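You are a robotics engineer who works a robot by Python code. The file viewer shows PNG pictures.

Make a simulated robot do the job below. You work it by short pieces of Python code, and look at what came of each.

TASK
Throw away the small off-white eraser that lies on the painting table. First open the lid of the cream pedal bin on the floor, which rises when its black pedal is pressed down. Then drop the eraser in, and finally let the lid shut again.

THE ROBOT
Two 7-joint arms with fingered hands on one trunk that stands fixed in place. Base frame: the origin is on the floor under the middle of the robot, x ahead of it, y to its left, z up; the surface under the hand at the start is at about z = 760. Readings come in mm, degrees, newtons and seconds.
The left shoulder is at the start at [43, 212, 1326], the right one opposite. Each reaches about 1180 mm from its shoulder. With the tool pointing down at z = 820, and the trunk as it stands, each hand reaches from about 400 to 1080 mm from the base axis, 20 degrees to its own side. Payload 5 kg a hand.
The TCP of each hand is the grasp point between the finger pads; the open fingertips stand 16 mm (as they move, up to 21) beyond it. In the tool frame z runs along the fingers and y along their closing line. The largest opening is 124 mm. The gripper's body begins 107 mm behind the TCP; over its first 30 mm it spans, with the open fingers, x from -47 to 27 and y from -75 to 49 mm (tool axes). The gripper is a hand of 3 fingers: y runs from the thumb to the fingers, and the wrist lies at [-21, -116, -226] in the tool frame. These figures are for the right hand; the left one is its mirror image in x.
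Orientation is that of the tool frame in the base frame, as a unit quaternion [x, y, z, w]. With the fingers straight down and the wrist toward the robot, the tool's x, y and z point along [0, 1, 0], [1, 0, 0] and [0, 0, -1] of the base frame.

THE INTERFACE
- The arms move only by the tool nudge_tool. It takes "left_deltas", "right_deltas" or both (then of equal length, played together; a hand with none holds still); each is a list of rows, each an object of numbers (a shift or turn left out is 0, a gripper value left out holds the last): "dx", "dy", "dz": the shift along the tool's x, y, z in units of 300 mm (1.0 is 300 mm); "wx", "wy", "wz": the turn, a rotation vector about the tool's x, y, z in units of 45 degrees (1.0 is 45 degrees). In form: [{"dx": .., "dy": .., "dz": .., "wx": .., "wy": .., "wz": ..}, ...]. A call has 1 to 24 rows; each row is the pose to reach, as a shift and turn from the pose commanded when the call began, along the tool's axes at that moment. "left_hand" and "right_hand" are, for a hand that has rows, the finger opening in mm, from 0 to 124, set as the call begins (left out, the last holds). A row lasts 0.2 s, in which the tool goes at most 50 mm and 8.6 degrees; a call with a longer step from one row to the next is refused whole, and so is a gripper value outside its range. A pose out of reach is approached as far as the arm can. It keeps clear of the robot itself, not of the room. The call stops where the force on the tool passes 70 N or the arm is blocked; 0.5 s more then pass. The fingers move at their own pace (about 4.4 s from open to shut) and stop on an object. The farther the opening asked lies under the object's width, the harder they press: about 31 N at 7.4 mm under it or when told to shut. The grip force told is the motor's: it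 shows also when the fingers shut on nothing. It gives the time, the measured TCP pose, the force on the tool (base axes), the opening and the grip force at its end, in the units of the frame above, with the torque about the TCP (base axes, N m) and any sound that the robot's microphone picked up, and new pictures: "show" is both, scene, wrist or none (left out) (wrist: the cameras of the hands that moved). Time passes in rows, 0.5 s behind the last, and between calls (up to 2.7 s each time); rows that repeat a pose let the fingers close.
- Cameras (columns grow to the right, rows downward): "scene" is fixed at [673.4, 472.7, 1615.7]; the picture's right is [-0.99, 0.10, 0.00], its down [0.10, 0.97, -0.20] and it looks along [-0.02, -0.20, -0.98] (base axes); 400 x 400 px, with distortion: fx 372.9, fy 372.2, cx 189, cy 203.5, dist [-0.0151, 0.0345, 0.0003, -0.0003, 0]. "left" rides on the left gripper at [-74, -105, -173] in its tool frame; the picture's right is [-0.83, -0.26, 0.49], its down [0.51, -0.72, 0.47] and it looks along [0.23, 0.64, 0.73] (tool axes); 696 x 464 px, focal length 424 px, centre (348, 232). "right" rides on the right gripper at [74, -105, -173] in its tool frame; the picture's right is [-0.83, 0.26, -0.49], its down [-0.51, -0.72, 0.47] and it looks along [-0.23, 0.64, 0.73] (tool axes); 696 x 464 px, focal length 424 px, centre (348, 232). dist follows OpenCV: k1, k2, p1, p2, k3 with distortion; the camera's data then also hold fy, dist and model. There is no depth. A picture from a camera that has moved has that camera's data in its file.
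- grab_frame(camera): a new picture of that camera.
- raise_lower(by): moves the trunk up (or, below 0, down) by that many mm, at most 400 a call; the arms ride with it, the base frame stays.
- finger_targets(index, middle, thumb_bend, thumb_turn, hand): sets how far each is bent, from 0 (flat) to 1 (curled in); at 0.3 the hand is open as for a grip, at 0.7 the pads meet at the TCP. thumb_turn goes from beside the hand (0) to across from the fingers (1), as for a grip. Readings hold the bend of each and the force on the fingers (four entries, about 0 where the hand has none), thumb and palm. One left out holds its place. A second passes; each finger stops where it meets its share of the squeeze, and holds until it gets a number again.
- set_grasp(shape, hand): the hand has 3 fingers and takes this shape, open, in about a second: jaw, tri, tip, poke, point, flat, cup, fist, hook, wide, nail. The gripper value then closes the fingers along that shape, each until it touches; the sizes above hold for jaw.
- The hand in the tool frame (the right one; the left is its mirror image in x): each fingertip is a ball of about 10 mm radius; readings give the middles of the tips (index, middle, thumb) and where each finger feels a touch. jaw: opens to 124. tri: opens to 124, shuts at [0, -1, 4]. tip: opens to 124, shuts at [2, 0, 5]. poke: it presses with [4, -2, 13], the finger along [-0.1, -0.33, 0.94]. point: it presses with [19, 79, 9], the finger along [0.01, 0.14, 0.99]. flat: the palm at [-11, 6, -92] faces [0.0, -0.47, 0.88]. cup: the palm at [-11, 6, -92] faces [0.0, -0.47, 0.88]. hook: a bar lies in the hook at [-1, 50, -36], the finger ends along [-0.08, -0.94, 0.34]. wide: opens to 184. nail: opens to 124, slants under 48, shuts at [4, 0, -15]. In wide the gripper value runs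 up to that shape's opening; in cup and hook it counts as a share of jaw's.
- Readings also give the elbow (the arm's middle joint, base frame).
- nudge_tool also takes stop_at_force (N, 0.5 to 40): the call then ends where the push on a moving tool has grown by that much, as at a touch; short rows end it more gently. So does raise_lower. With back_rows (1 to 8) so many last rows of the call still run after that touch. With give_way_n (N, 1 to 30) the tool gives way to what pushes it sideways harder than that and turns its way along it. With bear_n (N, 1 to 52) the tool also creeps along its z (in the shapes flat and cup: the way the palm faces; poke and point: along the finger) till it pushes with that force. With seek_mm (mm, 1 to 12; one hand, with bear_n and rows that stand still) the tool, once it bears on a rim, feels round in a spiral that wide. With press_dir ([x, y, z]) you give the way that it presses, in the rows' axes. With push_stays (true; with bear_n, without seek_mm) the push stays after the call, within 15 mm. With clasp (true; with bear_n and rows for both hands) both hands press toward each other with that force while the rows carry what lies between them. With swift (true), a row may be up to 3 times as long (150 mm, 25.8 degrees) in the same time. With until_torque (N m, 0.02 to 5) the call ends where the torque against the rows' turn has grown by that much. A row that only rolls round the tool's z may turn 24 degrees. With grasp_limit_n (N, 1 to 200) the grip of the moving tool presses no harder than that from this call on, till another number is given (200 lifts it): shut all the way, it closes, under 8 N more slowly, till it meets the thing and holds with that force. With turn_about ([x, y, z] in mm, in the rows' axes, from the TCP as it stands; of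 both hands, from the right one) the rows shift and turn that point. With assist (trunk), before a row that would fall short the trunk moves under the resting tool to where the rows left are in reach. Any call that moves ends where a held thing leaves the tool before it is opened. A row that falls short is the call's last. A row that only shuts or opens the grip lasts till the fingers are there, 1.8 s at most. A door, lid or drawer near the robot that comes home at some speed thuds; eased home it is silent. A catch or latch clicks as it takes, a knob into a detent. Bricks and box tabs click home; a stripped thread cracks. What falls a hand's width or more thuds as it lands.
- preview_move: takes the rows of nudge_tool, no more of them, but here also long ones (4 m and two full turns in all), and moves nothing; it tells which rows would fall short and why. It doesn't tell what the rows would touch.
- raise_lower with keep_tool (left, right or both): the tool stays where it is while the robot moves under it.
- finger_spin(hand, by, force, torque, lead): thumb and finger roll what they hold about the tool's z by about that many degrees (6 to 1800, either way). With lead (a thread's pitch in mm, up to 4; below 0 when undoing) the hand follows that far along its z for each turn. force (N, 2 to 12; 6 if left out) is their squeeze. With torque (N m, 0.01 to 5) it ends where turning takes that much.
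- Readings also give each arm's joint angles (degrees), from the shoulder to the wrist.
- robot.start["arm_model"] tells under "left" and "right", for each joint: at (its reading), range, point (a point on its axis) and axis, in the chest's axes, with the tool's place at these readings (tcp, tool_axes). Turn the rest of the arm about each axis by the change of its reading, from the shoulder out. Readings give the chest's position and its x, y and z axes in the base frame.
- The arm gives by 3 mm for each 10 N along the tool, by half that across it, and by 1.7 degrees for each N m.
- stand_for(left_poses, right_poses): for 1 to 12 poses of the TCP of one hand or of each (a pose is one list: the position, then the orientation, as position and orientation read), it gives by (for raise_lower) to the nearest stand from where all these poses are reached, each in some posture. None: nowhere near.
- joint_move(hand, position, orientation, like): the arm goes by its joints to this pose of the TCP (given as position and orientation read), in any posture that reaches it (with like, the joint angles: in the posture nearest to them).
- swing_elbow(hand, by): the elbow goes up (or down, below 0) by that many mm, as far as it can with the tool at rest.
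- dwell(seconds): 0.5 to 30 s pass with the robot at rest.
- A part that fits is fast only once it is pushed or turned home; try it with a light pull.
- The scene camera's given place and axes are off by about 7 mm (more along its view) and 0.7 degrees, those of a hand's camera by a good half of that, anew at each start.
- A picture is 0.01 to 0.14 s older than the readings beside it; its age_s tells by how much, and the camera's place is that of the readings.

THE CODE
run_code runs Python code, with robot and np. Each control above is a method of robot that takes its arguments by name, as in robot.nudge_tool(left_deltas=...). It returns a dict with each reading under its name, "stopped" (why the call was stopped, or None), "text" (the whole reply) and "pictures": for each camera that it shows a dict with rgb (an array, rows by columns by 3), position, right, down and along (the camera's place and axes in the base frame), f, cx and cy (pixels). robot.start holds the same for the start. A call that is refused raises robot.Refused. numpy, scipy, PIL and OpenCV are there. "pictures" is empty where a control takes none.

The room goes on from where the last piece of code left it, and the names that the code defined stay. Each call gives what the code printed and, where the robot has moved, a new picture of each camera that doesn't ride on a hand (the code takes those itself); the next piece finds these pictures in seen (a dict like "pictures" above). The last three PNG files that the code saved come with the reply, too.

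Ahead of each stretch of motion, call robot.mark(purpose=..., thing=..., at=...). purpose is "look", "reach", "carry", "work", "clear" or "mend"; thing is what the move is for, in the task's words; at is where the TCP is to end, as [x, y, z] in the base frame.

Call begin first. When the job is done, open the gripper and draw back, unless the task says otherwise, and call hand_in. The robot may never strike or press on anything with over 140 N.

Request:
begin()

```text
The code runs in /workdir/runs/start0.
time_s: 0.0
left_position: [371.2, 521.1, 977.6]
left_orientation: [0.706, 0.708, 0.0, 0.0]
left_contact_force: [0.0, -0.5, 0.0]
left_torque: [0.01, -0.01, 0.03]
left_gripper_width: 123.5
left_grasp_force: 0.0
left_shape: jaw
left_bend: [0.3, 0.3, 0.3, 0.97]
left_finger forces: [0.0, 0.0, 0.0, 0.0, 0.0, 0.0]
left_fingertips: [[-9.0, 71.1, 4.5], [16.3, 71.1, 4.7], [-0.6, -71.6, 2.4]]
left_joint angles: [-5.3, 28.8, 48.6, 136.1, 54.0, -92.4, -6.2]
left_elbow: [-93.0, 466.4, 943.1]
right_position: [844.0, 86.8, 1008.3]
right_orientation: [0.707, 0.707, -0.001, 0.001]
right_contact_force: [0.3, -0.8, -0.4]
right_torque: [0.0, 0.0, -0.03]
right_gripper_width: 123.4
right_grasp_force: 0.0
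right_shape: jaw
right_bend: [0.3, 0.3, 0.3, 0.97]
right_finger forces: [0.0, 0.0, 0.0, 0.1, 0.0, 0.0]
right_fingertips: [[8.8, 70.6, 4.7], [-16.7, 71.8, 5.6], [0.1, -72.2, 2.2]]
right_joint angles: [107.8, 16.2, -101.6, 81.2, -124.8, 65.9, -103.5]
right_elbow: [512.9, -310.0, 1318.9]
trunk travel left (down, up): [-511.0, 52.0]
chest position: [23.4, -0.3, 1331.3]
chest axes: [[0.9524, 0.0004, -0.305], [-0.0004, 1.0, 0.0], [0.305, 0.0001, 0.9524]]
at 0 s; pictures: scene
```

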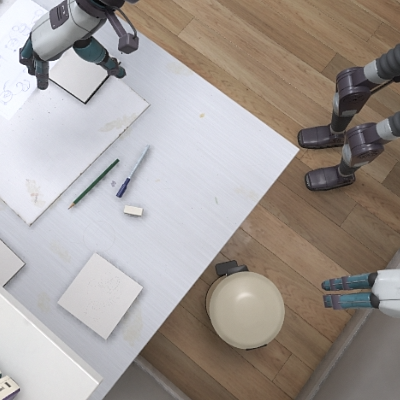

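```python
import numpy as np, cv2, json
from PIL import Image
print(robot.start.keys())
print(robot.start['arm_model'])
P={}
for c in ['scene','left','right']:
    r=robot.grab_frame(camera=c)
    p=r['pictures'][c]; P[c]=p
    print(c,{k:v for k,v in p.items() if k!='rgb'})
    im=Image.fromarray(p['rgb'])
    if c=='scene': im=im.resize((1200,1200),Image.LANCZOS)
    im.save(c+'.png')
print(r['text'])
```

```text
dict_keys(['stopped', 'text', 'time_s', 'left_position', 'left_orientation', 'left_contact_force', 'left_torque', 'left_gripper_width', 'left_grasp_force', 'left_shape', 'left_bend', 'left_finger forces', 'left_fingertips', 'left_joint angles', 'left_elbow', 'right_position', 'right_orientation', 'right_contact_force', 'right_torque', 'right_gripper_width', 'right_grasp_force', 'right_shape', 'right_bend', 'right_finger forces', 'right_fingertips', 'right_joint angles', 'right_elbow', 'trunk travel left (down, up)', 'chest position', 'chest axes', 'pictures', 'arm_model'])
{'left': {'at': [-5.33, 28.83, 48.56, 136.1, 54.04, -92.4, -6.18], 'range': [[-66.0, 170.0], [-23.0, 147.0], [-147.0, 147.0], [2.0, 144.0], [-164.0, 164.0], [-115.0, 115.0], [-172.0, 172.0]], 'point': [[20.0, 127.9, 0.0], [20.0, 211.7, 0.0], [8.3, 280.9, -125.2], [5.9, 466.0, -406.6], [98.0, 510.2, -302.5], [259.8, 542.7, -51.7], [304.7, 542.7, -83.4]], 'axis': [[0.0, -1.0, 0.0], [0.9957, 0.0, -0.0929], [0.0814, -0.4822, 0.8723], [0.7168, -0.5798, -0.3874], [-0.5388, -0.108, -0.8355], [0.0627, -0.9941, 0.0881], [-0.8167, -0.0004, 0.577]], 'slides': [False, False, False, False, False, False, False], 'tcp': [438.9, 521.4, -231.1], 'tool_axes': [[-0.0005, 1.0, -0.0001], [0.9523, 0.0005, 0.305], [0.305, 0.0001, -0.9523]]}, 'right': {'at': [107.83, 16.17, -101.58, 81.23, -124.82, 65.88, -103.52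], 'range': [[-66.0, 170.0], [-23.0, 147.0], [-147.0, 147.0], [2.0, 144.0], [-164.0, 164.0], [-115.0, 115.0], [-172.0, 172.0]], 'point': [[20.0, -128.0, 0.0], [20.0, -211.7, 0.0], [151.2, -251.7, 42.2], [468.9, -311.2, 136.8], [564.2, -200.8, 139.2], [701.4, 65.7, 120.7], [746.3, 65.7, 89.0]], 'axis': [[0.0, -1.0, 0.0], [0.3062, 0.0, -0.952], [0.9143, -0.2785, 0.2941], [-0.2468, 0.1927, 0.9497], [0.4568, 0.8874, -0.0614], [-0.5607, 0.2337, -0.7943], [0.817, 0.0, -0.5767]], 'slides': [False, False, False, False, False, False, False], 'tcp': [880.5, 87.0, -58.6], 'tool_axes': [[-0.0001, 1.0, -0.0002], [0.9522, 0.0001, 0.3054], [0.3054, -0.0001, -0.9522]]}}
scene {'position': array([ 673.4,  472.7, 1615.7]), 'right': array([-0.9946,  0.1037,  0.    ]), 'down': array([ 0.1016,  0.9746, -0.1995]), 'along': array([-0.0207, -0.1984, -0.9799]), 'f': 372.9, 'cx': 189.0, 'cy': 203.5, 'fy': 372.2, 'dist': array([-0.0151,  0.0345,  0.0003, -0.0003,  0.    ]), 'model': 'radial', 'age_s': 0.129}
left {'position': array([ 267.5,  447.7, 1151.5]), 'right': array([-0.2619, -0.8309, -0.4908]), 'down': array([-0.7221,  0.5062, -0.4716]), 'along': array([ 0.6403,  0.2309, -0.7326]), 'f': 424.1, 'cx': 348.0, 'cy': 232.0, 'age_s': 0.048}
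right {'position': array([ 739.5,  160.2, 1180.9]), 'right': array([ 0.2609, -0.8299,  0.493 ]), 'down': array([-0.7221, -0.5067, -0.4709]), 'along': array([ 0.6407, -0.2332, -0.7315]), 'f': 424.1, 'cx': 348.0, 'cy': 232.0, 'age_s': 0.053}
taken
at 0 s; pictures: scene.png, left.png, right.png
```

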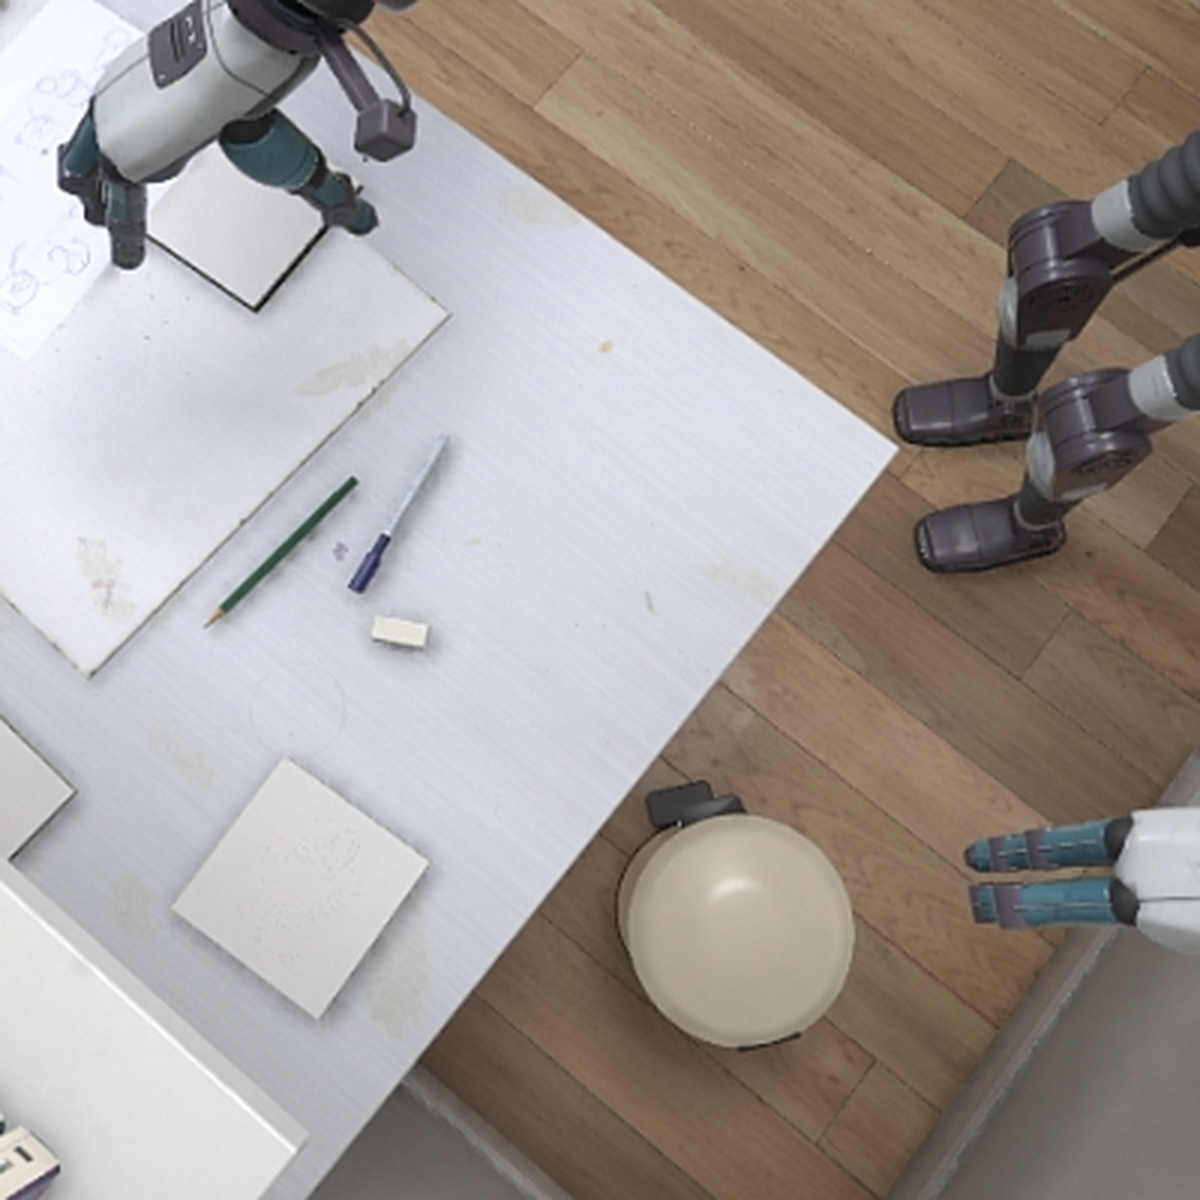

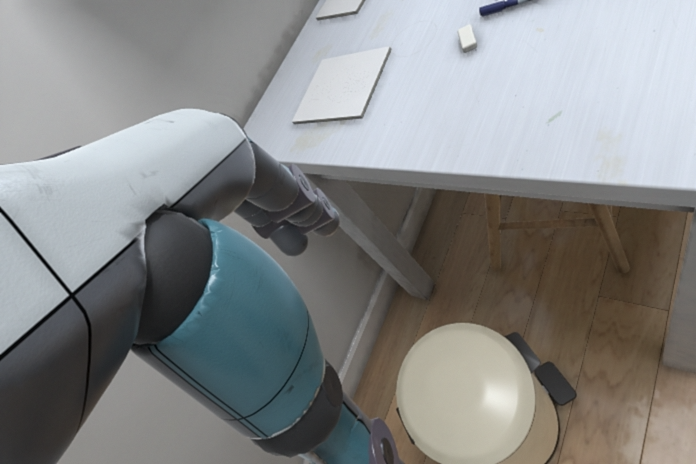

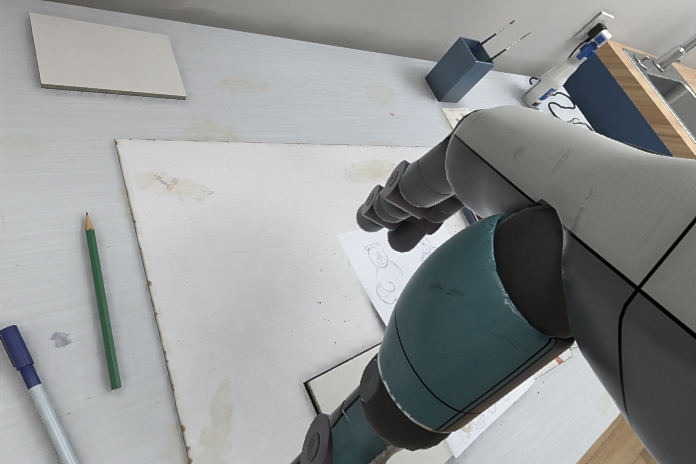

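```python
def crop(p,x0,y0,x1,y1,s,name,grid=10):
    rgb=p['rgb'] if isinstance(p,dict) else p
    im=cv2.resize(rgb[y0:y1,x0:x1],None,fx=s,fy=s,interpolation=cv2.INTER_CUBIC).copy()
    for x in range((x0//grid+1)*grid,x1,grid):
        X=int((x-x0+0.5)*s); cv2.line(im,(X,0),(X,8),(255,0,0),1); cv2.putText(im,str(x),(X-12,20),0,0.35,(255,0,0),1)
    for y in range((y0//grid+1)*grid,y1,grid):
        Y=int((y-y0+0.5)*s); cv2.line(im,(0,Y),(8,Y),(255,0,0),1); cv2.putText(im,str(y),(10,Y+4),0,0.35,(255,0,0),1)
    Image.fromarray(im).save(name)
def avg(c,n=6):
    fr=[robot.grab_frame(camera=c)['pictures'][c] for i in range(n)]
    p=dict(fr[-1]); p['rgb']=np.mean([f['rgb'] for f in fr],0).round().astype(np.uint8); return p
S0=avg('scene'); L0=avg('left'); R0=P['right']
crop(S0,190,245,300,360,9,'a.png')
crop(L0,380,305,600,464,5,'b.png')
crop(S0,110,190,160,230,18,'c.png',5)
```

```text
at 0 s; pictures: a.png, b.png, c.png
```

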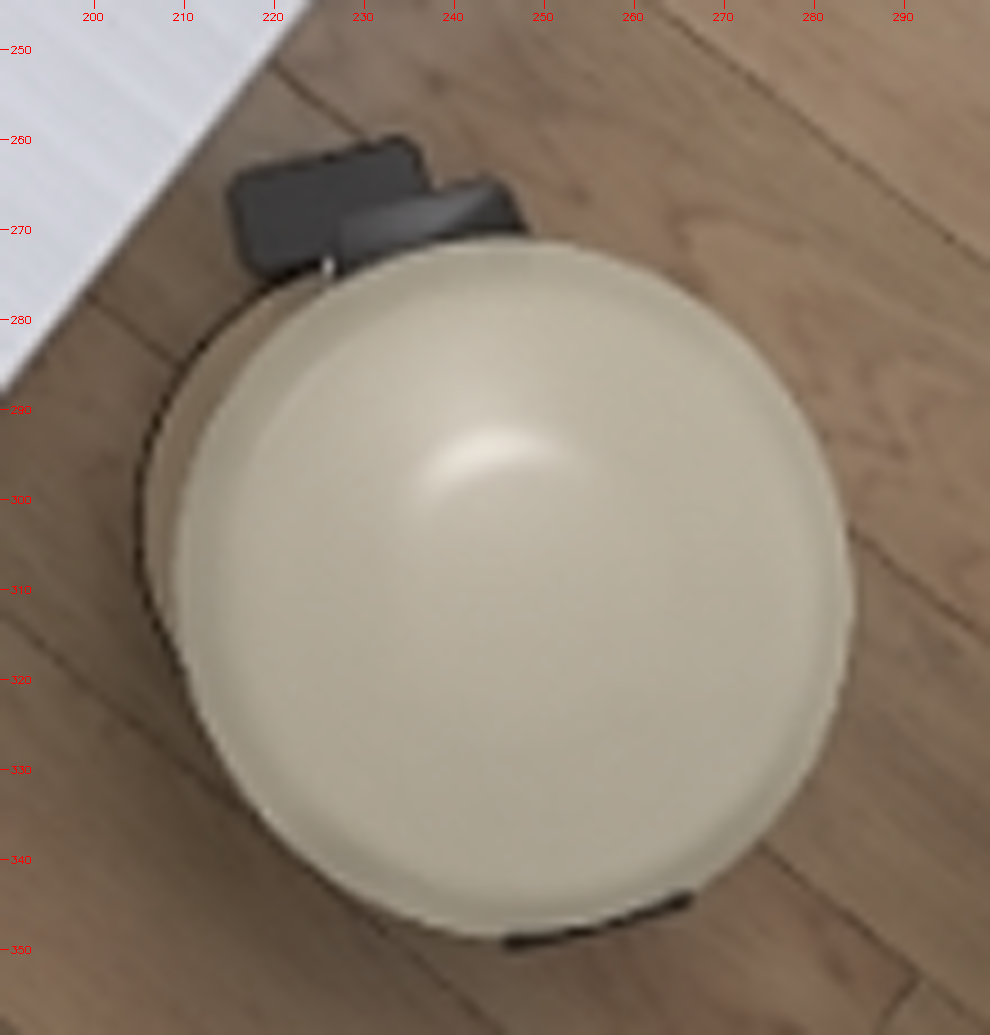

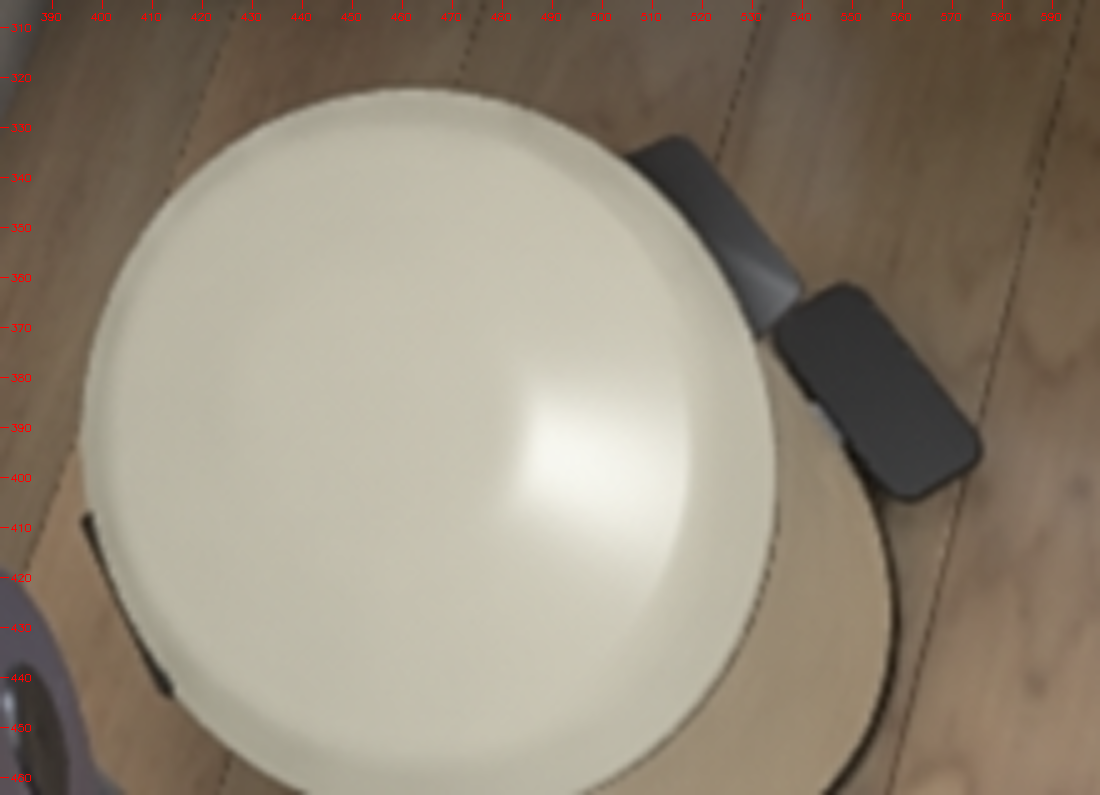

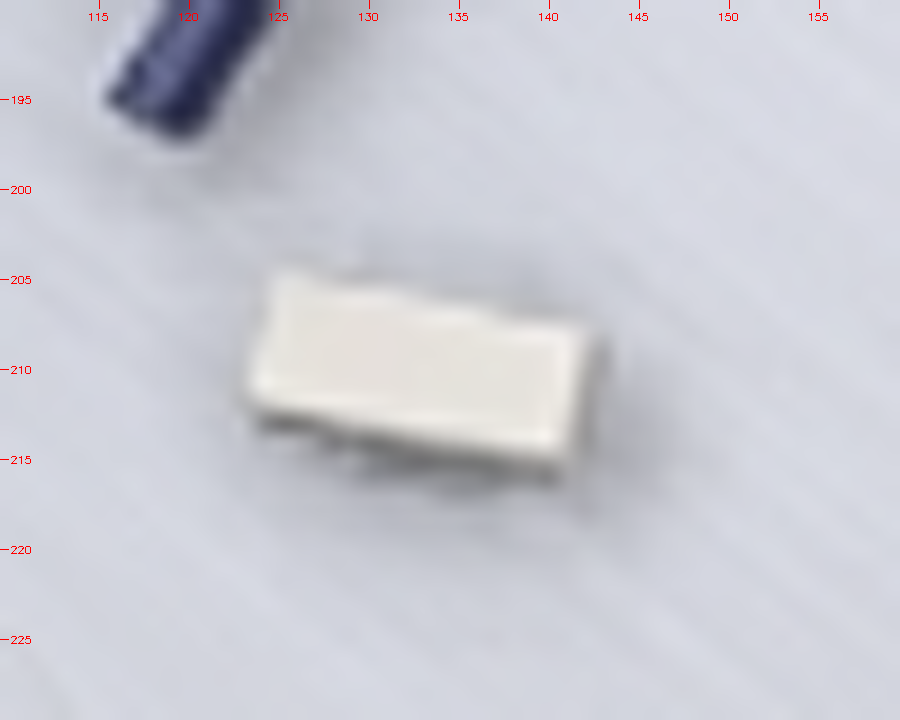

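```python
from scipy.spatial.transform import Rotation as Rot
np.set_printoptions(precision=1,suppress=True,linewidth=160)
def ray(p,u,v):
    fy=p.get('fy',p['f'])
    if 'dist' in p:
        K=np.array([[p['f'],0,p['cx']],[0,fy,p['cy']],[0,0,1]])
        x,y=cv2.undistortPoints(np.array([[[u,v]]],float),K,np.array(p['dist']))[0,0]
    else: x,y=(u-p['cx'])/p['f'],(v-p['cy'])/fy
    d=x*np.array(p['right'])+y*np.array(p['down'])+np.array(p['along'])
    return np.array(p['position']),d/np.linalg.norm(d)
def onz(p,u,v,z):
    o,d=ray(p,u,v); return o+d*(z-o[2])/d[2]
def tri(*obs):
    A=np.zeros((3,3));b=np.zeros(3);rs=[]
    for p,u,v in obs:
        o,d=ray(p,u,v);M=np.eye(3)-np.outer(d,d);A+=M;b+=M@o;rs.append((o,M))
    X=np.linalg.solve(A,b); return X,[round(float(np.linalg.norm(M@(X-o))),1) for o,M in rs]
def proj(p,X):
    d=np.array(X,float)-p['position'];x,y,z=d@p['right'],d@p['down'],d@p['along'];x/=z;y/=z
    if 'dist' in p:
        k1,k2,p1,p2,k3=p['dist'];r2=x*x+y*y;k=1+k1*r2+k2*r2*r2
        x,y=x*k+2*p1*x*y+p2*(r2+2*x*x),y*k+p1*(r2+2*y*y)+2*p2*x*y
    return np.array([p['cx']+p['f']*x,p['cy']+p.get('fy',p['f'])*y])
print('pedal front far corner',tri((S0,214.2,264.5),(L0,550,359.5)))
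print('pedal front near corner',tri((S0,235.5,259),(L0,578,395.5)))
print('pedal back far',tri((S0,217.3,276.5),(L0,533.5,370)))
print('tab far',tri((S0,225.5,269),(L0,516.5,330.5)))
print('tab near',tri((S0,245.5,264),(L0,540.5,363)))
print('hinge far',tri((S0,245.5,350),(L0,396,408)))
print('hinge near',tri((S0,266.5,345),(L0,412.5,444)))
print('lid c',tri((S0,246.7,309.7),(L0,465,395)))
print('eraser',tri((S0,132.8,209.7),(L0,467,35.5)))
print('pen end',tri((S0,117.8,196),(L0,480,11.5)))
print('canvas corners',tri((S0,142.8,287),(L0,362,116)),tri((S0,106,339),(L0,293,121)),tri((S0,95.5,252.3),(L0,389.5,46.5)),tri((S0,57.5,301.7),(L0,322,59)))
for uv in [(299,149),(200,275),(102,399),(137,30)]: print('table',onz(S0,*uv,760))
for uv in [(300,164),(690,190)]: print('tableL',onz(L0,*uv,760))
for uv in [(295,399),(350,325),(399,252),(134,361),(170,399),(298,138),(305,182),(355,178)]: print('floor',uv,onz(S0,*uv,0))
for uv in [(425,298),(665,365),(696,372),(495,270),(627,272),(437,190),(350,390)]: print('floorL',uv,onz(L0,*uv,0))
crop(L0,440,0,520,70,12,'a.png',5)
Image.fromarray(L0['rgb']).resize((1392,928),Image.LANCZOS).save('b.png')
```

```text
pedal front far corner (array([563.2, 429.6,  55. ]), [5.6, 5.6])
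pedal front near corner (array([472.4, 417.8,  53.7]), [7.1, 7.1])
pedal back far (array([556.5, 476.7,  58.3]), [2.9, 2.9])
tab far (array([549.1, 456.9, 360.2]), [4.8, 4.8])
tab near (array([481.3, 448.9, 364.2]), [6.1, 6.1])
hinge far (array([516.1, 716.2, 370.8]), [6.9, 6.9])
hinge near (array([448.2, 707.7, 373.4]), [6.8, 6.8])
lid c (array([493. , 595.1, 340. ]), [4.4, 4.4])
eraser (array([785.4, 307.8, 777.3]), [3.8, 3.8])
pen end (array([818. , 272. , 774.7]), [4.2, 4.2])
canvas corners (array([776.4, 483.2, 771.4]), [4.4, 4.4]) (array([862.4, 584.5, 775.7]), [5.2, 5.2]) (array([875.4, 396.5, 776.6]), [4.3, 4.3]) (array([962.4, 496.8, 779. ]), [6.0, 6.0])
table [376.8 193.  760. ]
table [647.7 465.9 760. ]
table [882.3 701.2 760. ]
table [ 741.6 -172.   760. ]
tableL [779.  606.4 760. ]
tableL [448.7 270.6 760. ]
floor (295, 399) [300.5 984.1   0. ]
floor (350, 325) [ 27.7 727.8   0. ]
floor (399, 252) [-239.7  452.1    0. ]
floor (134, 361) [930.2 775.    0. ]
floor (170, 399) [797.6 932.6   0. ]
floor (298, 138) [ 109.3 -108.5    0. ]
floor (305, 182) [112.1 101.5   0. ]
floor (355, 178) [-114.8  106.3    0. ]
floorL (425, 298) [885.5 652.    0. ]
floorL (665, 365) [468.8 234.1   0. ]
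floorL (696, 372) [434.3 194.6   0. ]
floorL (495, 270) [858.3 433.4   0. ]
floorL (627, 272) [686.1 167.2   0. ]
floorL (437, 190) [1226.3  457.     0. ]
floorL (350, 390) [735.4 973.2   0. ]
at 0 s; pictures: a.png, b.png
```

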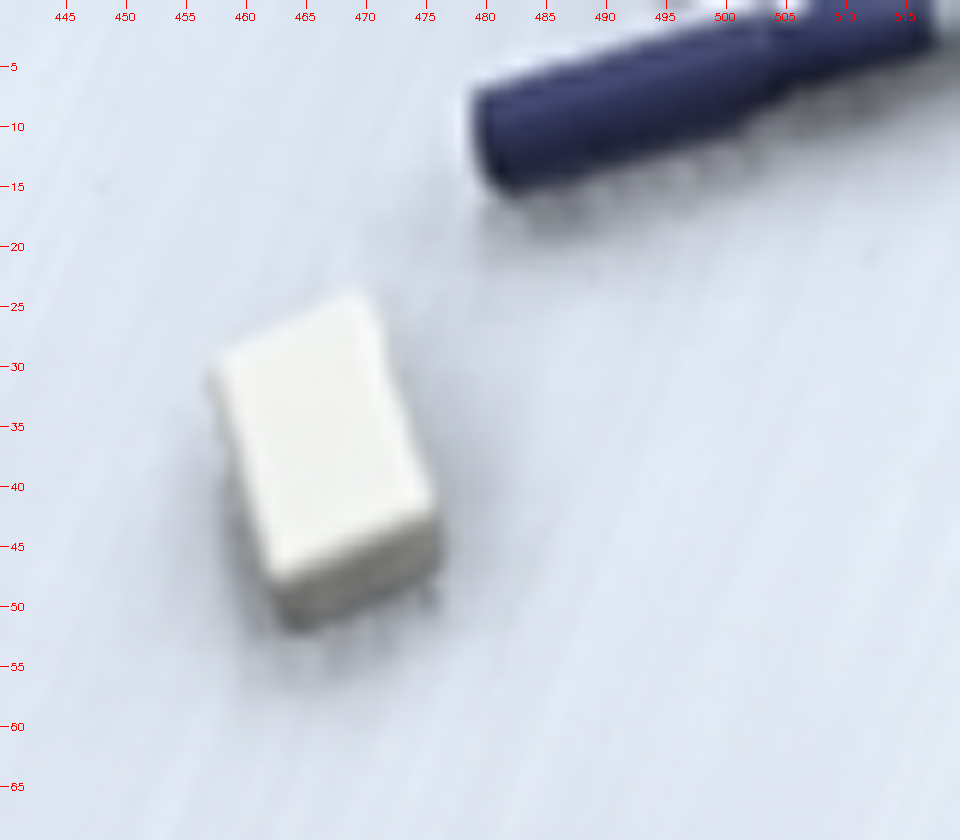

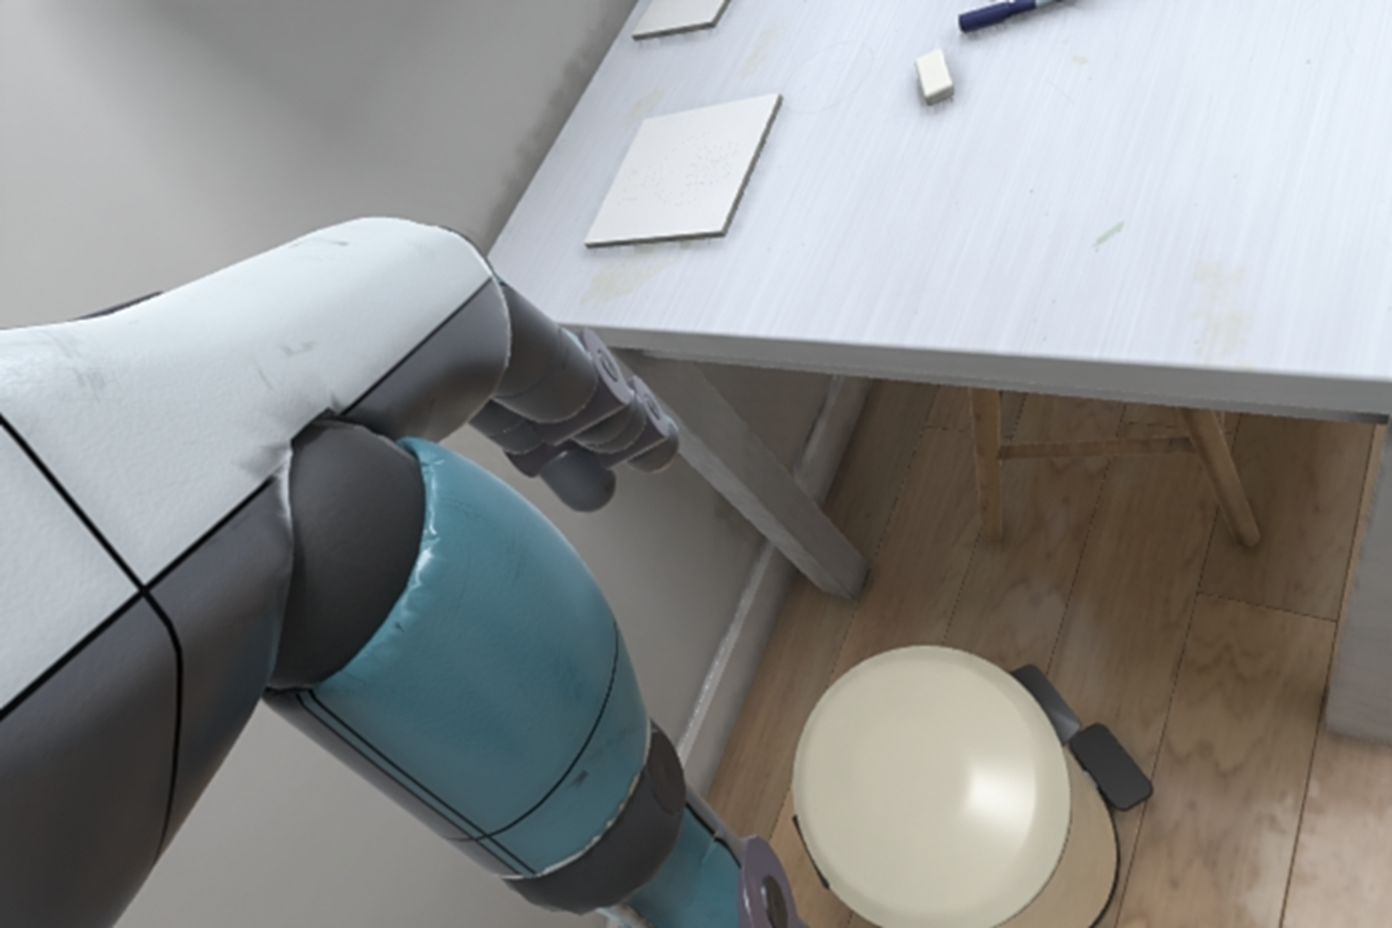

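```python
AM=robot.start['arm_model']
def chest(r): return np.array(r['chest position']),np.array(r['chest axes']).T
def fk(h,q,ch):
    m=AM[h];R=np.eye(3);t=np.zeros(3);pts=[];axs=[]
    for i in range(7):
        p=np.array(m['point'][i]);a=np.array(m['axis'][i]);a=a/np.linalg.norm(a)
        pts.append(R@p+t);axs.append(R@a)
        Ri=Rot.from_rotvec(a*np.radians(q[i]-m['at'][i])).as_matrix()
        t=R@(p-Ri@p)+t;R=R@Ri
    c,C=ch
    tcp=C@(R@np.array(m['tcp'])+t)+c;T=C@R@np.array(m['tool_axes']).T
    return tcp,T,np.array([C@p+c for p in pts]),np.array([C@a for a in axs])
st=robot.start
for h in ['left','right']:
    a=fk(h,st[h+'_joint angles'],chest(st));print(a[0],a[1].round(2),a[2],sep='\n')
def Rdown(yaw):
    c,s=np.cos(np.radians(yaw)),np.sin(np.radians(yaw))
    return np.array([[-s,c,0],[c,s,0],[0,0,-1]]).T
def Rw(ax,deg): 
    ax=np.array(ax,float);return Rot.from_rotvec(ax/np.linalg.norm(ax)*np.radians(deg)).as_matrix()
def quat(R): return [float(x) for x in Rot.from_matrix(R).as_quat()]
def pose(r,h): return np.array(r[h+'_position']),Rot.from_quat(r[h+'_orientation']).as_matrix()
def row(p0,R0,p,R):
    d=R0.T@(np.array(p)-p0)/300;w=np.degrees(Rot.from_matrix(R0.T@R).as_rotvec())/45
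    return dict(zip(['dx','dy','dz','wx','wy','wz'],[float(x) for x in list(d)+list(w)]))
RL=Rw([1,0,0],10)@Rdown(25)
print(RL.round(2))
print(robot.stand_for(left_poses=[[515,440,20]+quat(RL)]))
print(robot.stand_for(left_poses=[[515,440,20]+quat(RL)],right_poses=[[490,570,430]+quat(Rdown(65))]))
print(robot.stand_for(right_poses=[[785,308,760]+quat(Rdown(74))]))
p0,Rl0=pose(st,'left')
print(robot.preview_move(left_deltas=[row(p0,Rl0,[450,400,500],RL)]))
p0,Rr0=pose(st,'right')
print(robot.preview_move(right_deltas=[row(p0,Rr0,[785,308,850],Rdown(74)),row(p0,Rr0,[785,308,755],Rdown(74))]))
crop(S0,280,230,400,400,6,'a.png')
```

```text
[370.8 521.6 977.5]
[[-0.  1.  0.]
 [ 1.  0.  0.]
 [ 0.  0. -1.]]
[[  42.4  127.6 1325.2]
 [  42.4  211.4 1325.2]
 [  -6.9  280.5 1209.5]
 [ -95.   465.5  942.1]
 [  24.3  509.8 1013.2]
 [ 254.7  542.6 1202.9]
 [ 287.8  542.7 1159.1]]
[ 844.2   86.3 1006.3]
[[ 0.  1. -0.]
 [ 1. -0. -0.]
 [-0. -0. -1.]]
[[  42.5 -128.3 1325.2]
 [  42.5 -212.  1325.2]
 [ 180.4 -252.  1325.3]
 [ 511.8 -311.5 1318.3]
 [ 603.3 -201.2 1291.4]
 [ 728.5   65.2 1231.8]
 [ 761.5   65.1 1187.9]]
[[-0.4  0.9  0. ]
 [ 0.9  0.4  0.2]
 [ 0.2  0.1 -1. ]]
{'stopped': None, 'text': 'by: -400.0', 'by': -400.0, 'pictures': {}}
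{'stopped': None, 'text': 'by: None', 'by': None, 'pictures': {}}
{'stopped': None, 'text': 'by: -400.0', 'by': -400.0, 'pictures': {}}
{'stopped': None, 'text': 'every row is in reach\nleft fingertips at the last pose, as now bent (base frame): [[518.0, 422.0, 500.0], [508.0, 445.0, 503.0], [385.0, 371.0, 493.0]]', 'every row is in reach': '', 'left fingertips at the last pose, as now bent (base frame)': [[518.0, 422.0, 500.0], [508.0, 445.0, 503.0], [385.0, 371.0, 493.0]], 'pictures': {}}
{'stopped': None, 'text': 'right hand would fall short: row 1, 2 (row 1: joint 7 at its end (1 is at the shoulder); short by 66.0 mm and 17.0 degrees; another posture of the arm reaches the last pose; with assist the robot looks for a place from which the rows are in reach)\nright fingertips at the last pose, as now bent (base frame): [[797.0, 380.0, 751.0], [821.0, 374.0, 750.0], [766.0, 240.0, 753.0]]', 'right hand would fall short': 'row 1, 2 (row 1: joint 7 at its end (1 is at the shoulder); short by 66.0 mm and 17.0 degrees; another posture of the arm reaches the last pose; with assist the robot looks for a place from which the rows are in reach)', 'right fingertips at the last pose, as now bent (base frame)': [[797.0, 380.0, 751.0], [821.0, 374.0, 750.0], [766.0, 240.0, 753.0]], 'pictures': {}}
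at 0 s; pictures: scene, a.png
```

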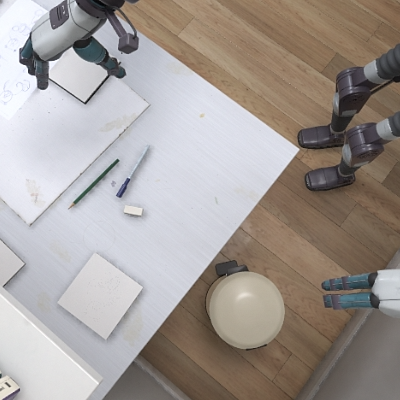

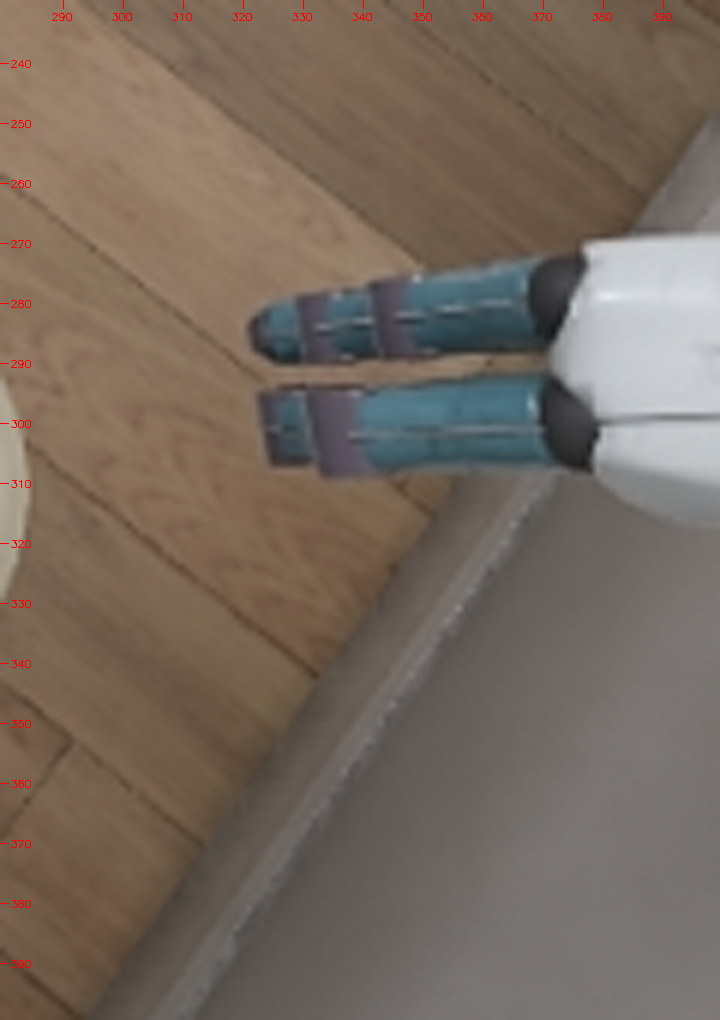

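```python
from scipy.optimize import least_squares
def ik(h,p,R,ch,q0,elbow=None,w=0.02):
    lo,hi=np.array(AM[h]['range']).T
    def f(q):
        t,T,pts,_=fk(h,q,ch)
        e=[t-p,np.degrees(Rot.from_matrix(T@R.T).as_rotvec())*5,w*(q-q0)]
        if elbow is not None: e.append(0.02*(pts[3]-elbow))
        return np.concatenate(e)
    s=least_squares(f,np.clip(q0,lo+.01,hi-.01),bounds=(lo,hi),max_nfev=60)
    t,T,pts,_=fk(h,s.x,ch)
    return s.x,np.linalg.norm(s.fun[:6]),pts
qr=np.array(st['right_joint angles']);ch0=chest(st)
for yaw in [-16,30,50,60,74]:
  for tilt in [0,15,30]:
    R=Rdown(yaw)@Rw([1,0,0],-tilt)
    q,e,pts=ik('right',np.array([785,308,760]),R,ch0,qr)
    print(yaw,tilt,q,round(e,1),pts[3],pts[5],np.linalg.norm(pts[5]-pts[1]).round())
for z in [400,300,250,200,150,100,50,20,0]:
    print('L',z,robot.stand_for(left_poses=[[515,440,z]+quat(RL)])['by'])
for z in [700,600,500,430]:
  for tilt in [0,20,40]:
    R=Rdown(65)@Rw([1,0,0],-tilt)
    print('R',z,tilt,robot.stand_for(right_poses=[[490,560,z]+quat(R)])['by'],robot.stand_for(left_poses=[[515,440,20]+quat(RL)],right_poses=[[490,560,z]+quat(R)])['by'])
```

```text
-16 0 [  86.9  -18.5 -108.8   40.5 -134.8   65.8  -84.2] 0.0 [ 452.3  -27.7 1157. ] [667.8 319.4 985.4] 888.0
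-16 15 [  85.9  -19.3 -115.1   45.2 -149.5   70.9  -70.7] 0.0 [ 446.1  -23.2 1147.3] [615.5 334.4 947.8] 877.0
-16 30 [  83.1  -22.4 -122.4   43.3 -161.3   76.9  -61.1] 0.0 [ 426.2   -1.8 1128.3] [574.4 346.2 897.4] 882.0
30 0 [  89.2   -7.7 -108.5   51.8 -127.5   38.9 -126. ] 0.0 [ 484.  -114.  1165.1] [695.4 231.6 985.4] 859.0
30 15 [  86.    -2.2 -107.9   61.9 -161.2   36.7  -99.7] 0.0 [ 481.1 -159.2 1138. ] [648.3 204.4 947.8] 826.0
30 30 [ 103.   -18.3 -147.    63.1 -164.    40.7  -49.5] 47.0 [ 486.5  -43.2 1258.1] [615.2 225.  929.5] 822.0
50 0 [  86.2   -6.2 -101.    47.7 -109.7   33.2 -166.2] 0.0 [ 478.7 -124.8 1145.5] [726.9 205.6 985.4] 871.0
50 15 [  89.4   -1.3 -113.2   57.9 -142.5   15.1 -124.3] 0.0 [ 491.4 -168.4 1161.7] [691.9 163.9 947.8] 840.0
50 30 [  67.5    4.3  -79.3   61.1 -164.    12.1 -142.4] 0.0 [ 413.  -212.4 1020.4] [664.4 131.1 897.4] 829.0
60 0 [  94.8   -7.7 -120.2   50.7  -90.1   22.1 -172. ] 20.3 [ 496.5 -117.  1202.6] [721.4 197.6 986.3] 862.0
60 15 [  93.9   -3.8 -123.3   54.3  -90.4    3.7 -172. ] 3.3 [ 499.3 -150.2 1192.3] [714.4 150.5 948. ] 852.0
60 30 [  79.1    3.9  -99.2   55.9 -154.6   -1.8 -135.2] 0.0 [ 460.6 -208.7 1090. ] [697.  112.9 897.4] 847.0
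74 0 [ 100.1   -8.  -129.9   57.7  -90.    13.3 -172. ] 62.0 [ 505.2 -118.  1240. ] [698.8 188.1 984.7] 841.0
74 15 [  97.1  -10.7 -139.9   43.2 -153.5  -20.9 -101.7] 0.0 [ 495.3 -100.5 1212.3] [758.5 138.5 947.8] 882.0
74 30 [  87.4   -2.4 -119.6   44.  -152.3  -23.8 -123.6] 0.0 [ 483.4 -160.8 1143. ] [746.8  97.4 897.4] 880.0
L 400 -100.0
L 300 -200.0
L 250 -200.0
L 200 -300.0
L 150 -300.0
L 100 -400.0
L 50 -400.0
L 20 -400.0
L 0 -500.0
R 700 0 -300.0 -300.0
R 700 20 -200.0 -400.0
R 700 40 -200.0 -400.0
R 600 0 -300.0 -300.0
R 600 20 -300.0 -400.0
R 600 40 -300.0 -400.0
R 500 0 -400.0 -400.0
R 500 20 -400.0 -400.0
R 500 40 -400.0 -400.0
R 430 0 -500.0 -500.0
R 430 20 -400.0 -400.0
R 430 40 -400.0 -400.0
at 0 s; pictures: scene
```

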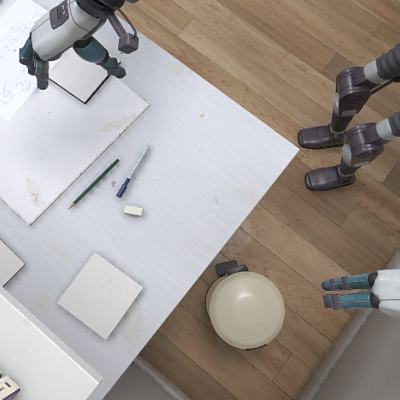

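```python
import time
t0=time.time()
WL=np.array([21,-116,-226.])
def probe(dirv,dist,c):
    dirv=np.array(dirv,float);dirv/=np.linalg.norm(dirv)
    yaw=np.degrees(np.arctan2(dirv[1],dirv[0]));el=np.degrees(np.arccos(-dirv[2]))
    R=Rdown(yaw)@Rw([1,0,0],-(el-37))
    w=c+dirv*dist
    return robot.stand_for(left_poses=[[float(x) for x in w-R@WL]+quat(R)])['by'],w
out={}
for by in [-200,-400]:
    c=np.array([60,212,1325+by]);W=[]
    for d in [(0.15,0.3,-1),(0.6,0.2,-1),(1.2,0.1,-1),(2.2,0.1,-1),(0.2,1.5,-1)]:
        lo,hi=700,1000
        for i in range(6):
            m=(lo+hi)/2;b,w=probe(d,m,c)
            if b is not None and b>=by: lo=m
            else: hi=m
        W.append(c+np.array(d)/np.linalg.norm(d)*(lo+hi)/2);print(by,d,lo,hi,round(time.time()-t0))
    W=np.array(W)
    s=least_squares(lambda x:np.linalg.norm(W-[x[0],212,x[1]],axis=1)-x[2],[60,1325+by,880]);print(s.x,s.fun)
```

```text
-200 (0.15, 0.3, -1) 751.5625 756.25 1
-200 (0.6, 0.2, -1) 760.9375 765.625 2
-200 (1.2, 0.1, -1) 770.3125 775.0 2
-200 (2.2, 0.1, -1) 775.0 779.6875 3
-200 (0.2, 1.5, -1) 746.875 751.5625 4
[  93.6 1120.5  744.3] [ 1.3 -1.4 -0.1  0.7 -0.5]
-400 (0.15, 0.3, -1) 765.625 770.3125 5
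-400 (0.6, 0.2, -1) 793.75 798.4375 5
-400 (1.2, 0.1, -1) 817.1875 821.875 6
-400 (2.2, 0.1, -1) 826.5625 831.25 7
-400 (0.2, 1.5, -1) 756.25 760.9375 8
[144.2 912.5 747.4] [ 1.1 -1.7  0.9  0.1 -0.4]
at 0 s; pictures: scene
```

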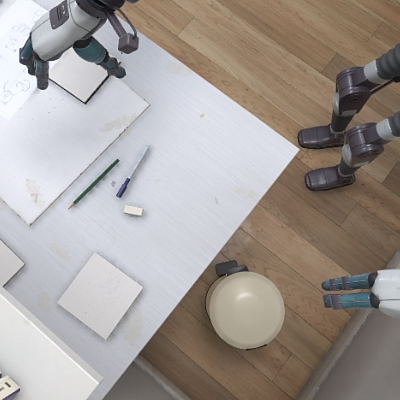

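```python
from scipy.optimize import minimize
def chguess(by):
    pit=np.interp(-by,[0,200,400,511],[17.8,33,46,52]);C=Rw([0,1,0],pit)
    sh=np.array([np.interp(-by,[0,200,400,511],[42.5,94,144,170]),0,1331.3+by-20*np.sin(np.radians(pit))])
    return sh-C@[20,0,0],C
TC=np.array([377.,193]);TU=np.array([1,1])/2**.5;TV=np.array([1,-1])/2**.5
def boxd(X,lo,hi):
    X=np.atleast_2d(X);L=np.c_[(X[:,:2]-TC)@TU,(X[:,:2]-TC)@TV,X[:,2]]
    d=np.maximum(np.array(lo)-L,L-np.array(hi))
    return np.linalg.norm(np.maximum(d,0),axis=1)+np.minimum(d.max(1),0)
def dtable(X): return np.minimum(boxd(X,[0,0,660],[760,1400,760]),boxd(X,[20,20,0],[100,100,700]))
def dwall(X): X=np.atleast_2d(X);return (705-(X[:,1]-X[:,0]))/2**.5
BC=np.array([494.,590])
def dbin(X):
    X=np.atleast_2d(X);a=np.linalg.norm(X[:,:2]-BC,axis=1)-130;b=X[:,2]-375
    return np.hypot(np.maximum(a,0),np.maximum(b,0))+np.minimum(np.maximum(a,b),0)
def seg(a,b,n=16): return np.linspace(a,b,n)
def body(h,q,ch):
    t,T,pts,_=fk(h,q,ch);s=1 if h=='right' else -1
    X=[seg(pts[1],pts[3]),seg(pts[3],pts[5]),seg(pts[5],t+T@[-10*s,-15,-110],6),[t+T@[74*s,-110,-183]]]
    r=np.r_[np.full(16,60),np.full(16,52),np.full(6,48),28]
    return np.vstack(X),r,t,T,pts
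lo,hi=np.array(AM['right']['range']).T
for by in [-280,-340,-400,-450]:
    ch=chguess(by)
    for yy in [550,575]:
        def cons(q):
            X,r,t,T,pts=body('right',q,ch)
            return np.r_[dtable(X)-r-35,(-T[2,2]-np.cos(np.radians(30)))*100]
        s=minimize(lambda q:fk('right',q,ch)[0][2]/10,[120,-18,-100,50,-140,60,-100],method='SLSQP',bounds=list(zip(lo+4,hi-4)),
          constraints=[{'type':'ineq','fun':cons},{'type':'eq','fun':lambda q:fk('right',q,ch)[0][:2]-[505,yy]}],options={'maxiter':60})
        t,T,pts,_=fk('right',s.x,ch)
        print(by,s.success,s.x,t,'el',pts[3],'wr',pts[5],'y',T[:,1].round(2).tolist(),'z',T[:,2].round(2).tolist())
for by in [0,-150,-250,-350]:
  for yaw,roll in [(74,0),(66,0),(70,10),(70,-10)]:
    R=Rdown(yaw)@Rw([0,1,0],roll)
    q,e,pts=ik('right',np.array([785,308,760]),R,chguess(by),qr)
    print(by,yaw,roll,q,round(e,1),pts[3],pts[5])
```

```text
-280 True [ 111.2  -19.  -100.8   78.4 -129.2   52.5 -102. ] [505.  550.  618.8] el [533.6 -22.7 903.5] wr [492.2 412.8 832.6] y [0.77, 0.63, -0.09] z [-0.28, 0.21, -0.93]
-280 True [ 110.2  -19.   -99.5   77.5 -131.5   45.6 -108.1] [505.  575.  636.9] el [531.4 -22.5 896.9] wr [497.9 414.9 834.3] y [0.69, 0.72, 0.02] z [-0.26, 0.28, -0.92]
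-340 False [ 115.3  -19.   -81.1   31.6 -100.1   60.7  -97.2] [866.3 434.2 584.9] el [552.7 -22.7 855.9] wr [857.5 293.4 796.5] y [0.73, -0.2, -0.65] z [-0.39, 0.66, -0.64]
-340 False [ 115.3  -19.   -81.1   31.6 -100.    60.4  -97.1] [867.2 435.1 585.7] el [552.7 -22.7 856. ] wr [857.6 293.3 796.6] y [0.74, -0.2, -0.65] z [-0.39, 0.66, -0.64]
-400 False [ 140.3  -18.9 -143.    72.1 -160.    38.1  -80.6] [859.  341.7 429.1] el [590.5 -36.4 921.9] wr [695.8 251.6 602. ] y [0.56, 0.78, 0.27] z [0.5, -0.06, -0.86]
-400 False [ 140.3  -19.  -143.    72.1 -160.    38.1  -80.5] [858.3 342.9 429.3] el [590.2 -35.6 922. ] wr [695.  252.6 602.1] y [0.56, 0.78, 0.27] z [0.5, -0.06, -0.86]
-450 False [ 107.3   -0.   -99.2   88.9 -113.1    0.4 -168. ] [509.7 498.2 458.8] el [ 560.8 -175.9  611.8] wr [561.6 259.4 529.1] y [0.23, 0.73, 0.65] z [-0.26, 0.69, -0.68]
-450 False [ 101.7   -9.3  -84.8   70.5  -85.1   37.6 -168. ] [532.3 522.8 428.5] el [529.8 -99.2 587.9] wr [642.7 327.5 548.3] y [0.47, 0.88, 0.03] z [-0.68, 0.39, -0.62]
0 74 0 [ 100.2   -8.  -130.    57.7  -90.    13.3 -172. ] 62.1 [ 505.2 -117.9 1240.1] [698.8 188.1 984.7]
0 66 0 [  97.1   -7.5 -124.1   54.   -90.    18.6 -172. ] 38.4 [ 501.  -119.9 1218. ] [711.4 193.7 986.2]
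0 70 10 [  95.7   -4.2 -119.3   57.5  -90.    19.9 -172. ] 80.3 [ 503.1 -145.8 1208.5] [706.2 180.7 988.1]
0 70 -10 [ 100.6  -11.5 -133.6   53.7  -90.1   13.7 -172. ] 19.5 [ 499.4  -91.2 1242.5] [705.1 203.9 983.7]
-150 74 0 [ 120.6   -0.5 -117.3   72.5  -90.    26.1 -172. ] 39.4 [ 559.4 -175.5 1166.9] [727.7 190.8 982.8]
-150 66 0 [ 117.3   -0.2 -112.1   69.   -90.1   31.4 -172. ] 11.6 [ 558.6 -176.6 1141.9] [744.  194.1 985. ]
-150 70 10 [ 113.4    2.6 -106.    70.5  -90.    34.2 -172. ] 51.2 [ 557.1 -198.9 1113.3] [743.4 181.3 982.7]
-150 70 -10 [ 117.2   -0.6 -111.7   70.8 -100.4   32.6 -172. ] 0.1 [ 558.3 -173.1 1141.4] [728.3 205.4 985.7]
-250 74 0 [ 130.9    3.6 -107.3   79.1  -90.    36.5 -172. ] 30.0 [ 585.4 -207.9 1097.5] [739.8 191.3 982.9]
-250 66 0 [ 124.4    4.   -98.    75.6  -94.6   44.9 -172. ] 0.1 [ 585.8 -210.1 1049.1] [757.3 193.6 985.4]
-250 70 10 [ 122.4    5.5  -95.6   76.1  -90.    45.1 -172. ] 36.1 [ 584.8 -222.2 1033.6] [762.4 180.4 980.8]
-250 70 -10 [ 123.7    4.1  -96.9   79.5 -106.9   47.  -170.6] 0.1 [ 585.5 -210.1 1043.7] [728.4 205.3 985.7]
-350 74 0 [ 138.7    6.2  -95.9   82.9  -90.    48.1 -172. ] 22.9 [ 608.7 -228.  1013.7] [749.  191.2 983.3]
-350 66 0 [ 127.5    5.3  -80.8   81.2 -102.7   61.3 -169.8] 0.0 [ 609.6 -220.5  929.6] [757.4 193.6 985.4]
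-350 70 10 [ 129.8    6.4  -84.4   79.   -90.    56.6 -172. ] 22.4 [ 610.4 -229.5  946.4] [778.5 179.1 979.5]
-350 70 -10 [ 131.2    5.4  -85.9   84.8 -107.7   58.8 -170.1] 0.0 [ 611.  -221.   957.6] [728.3 205.4 985.7]
at 0 s; pictures: none, as the robot has not moved
```

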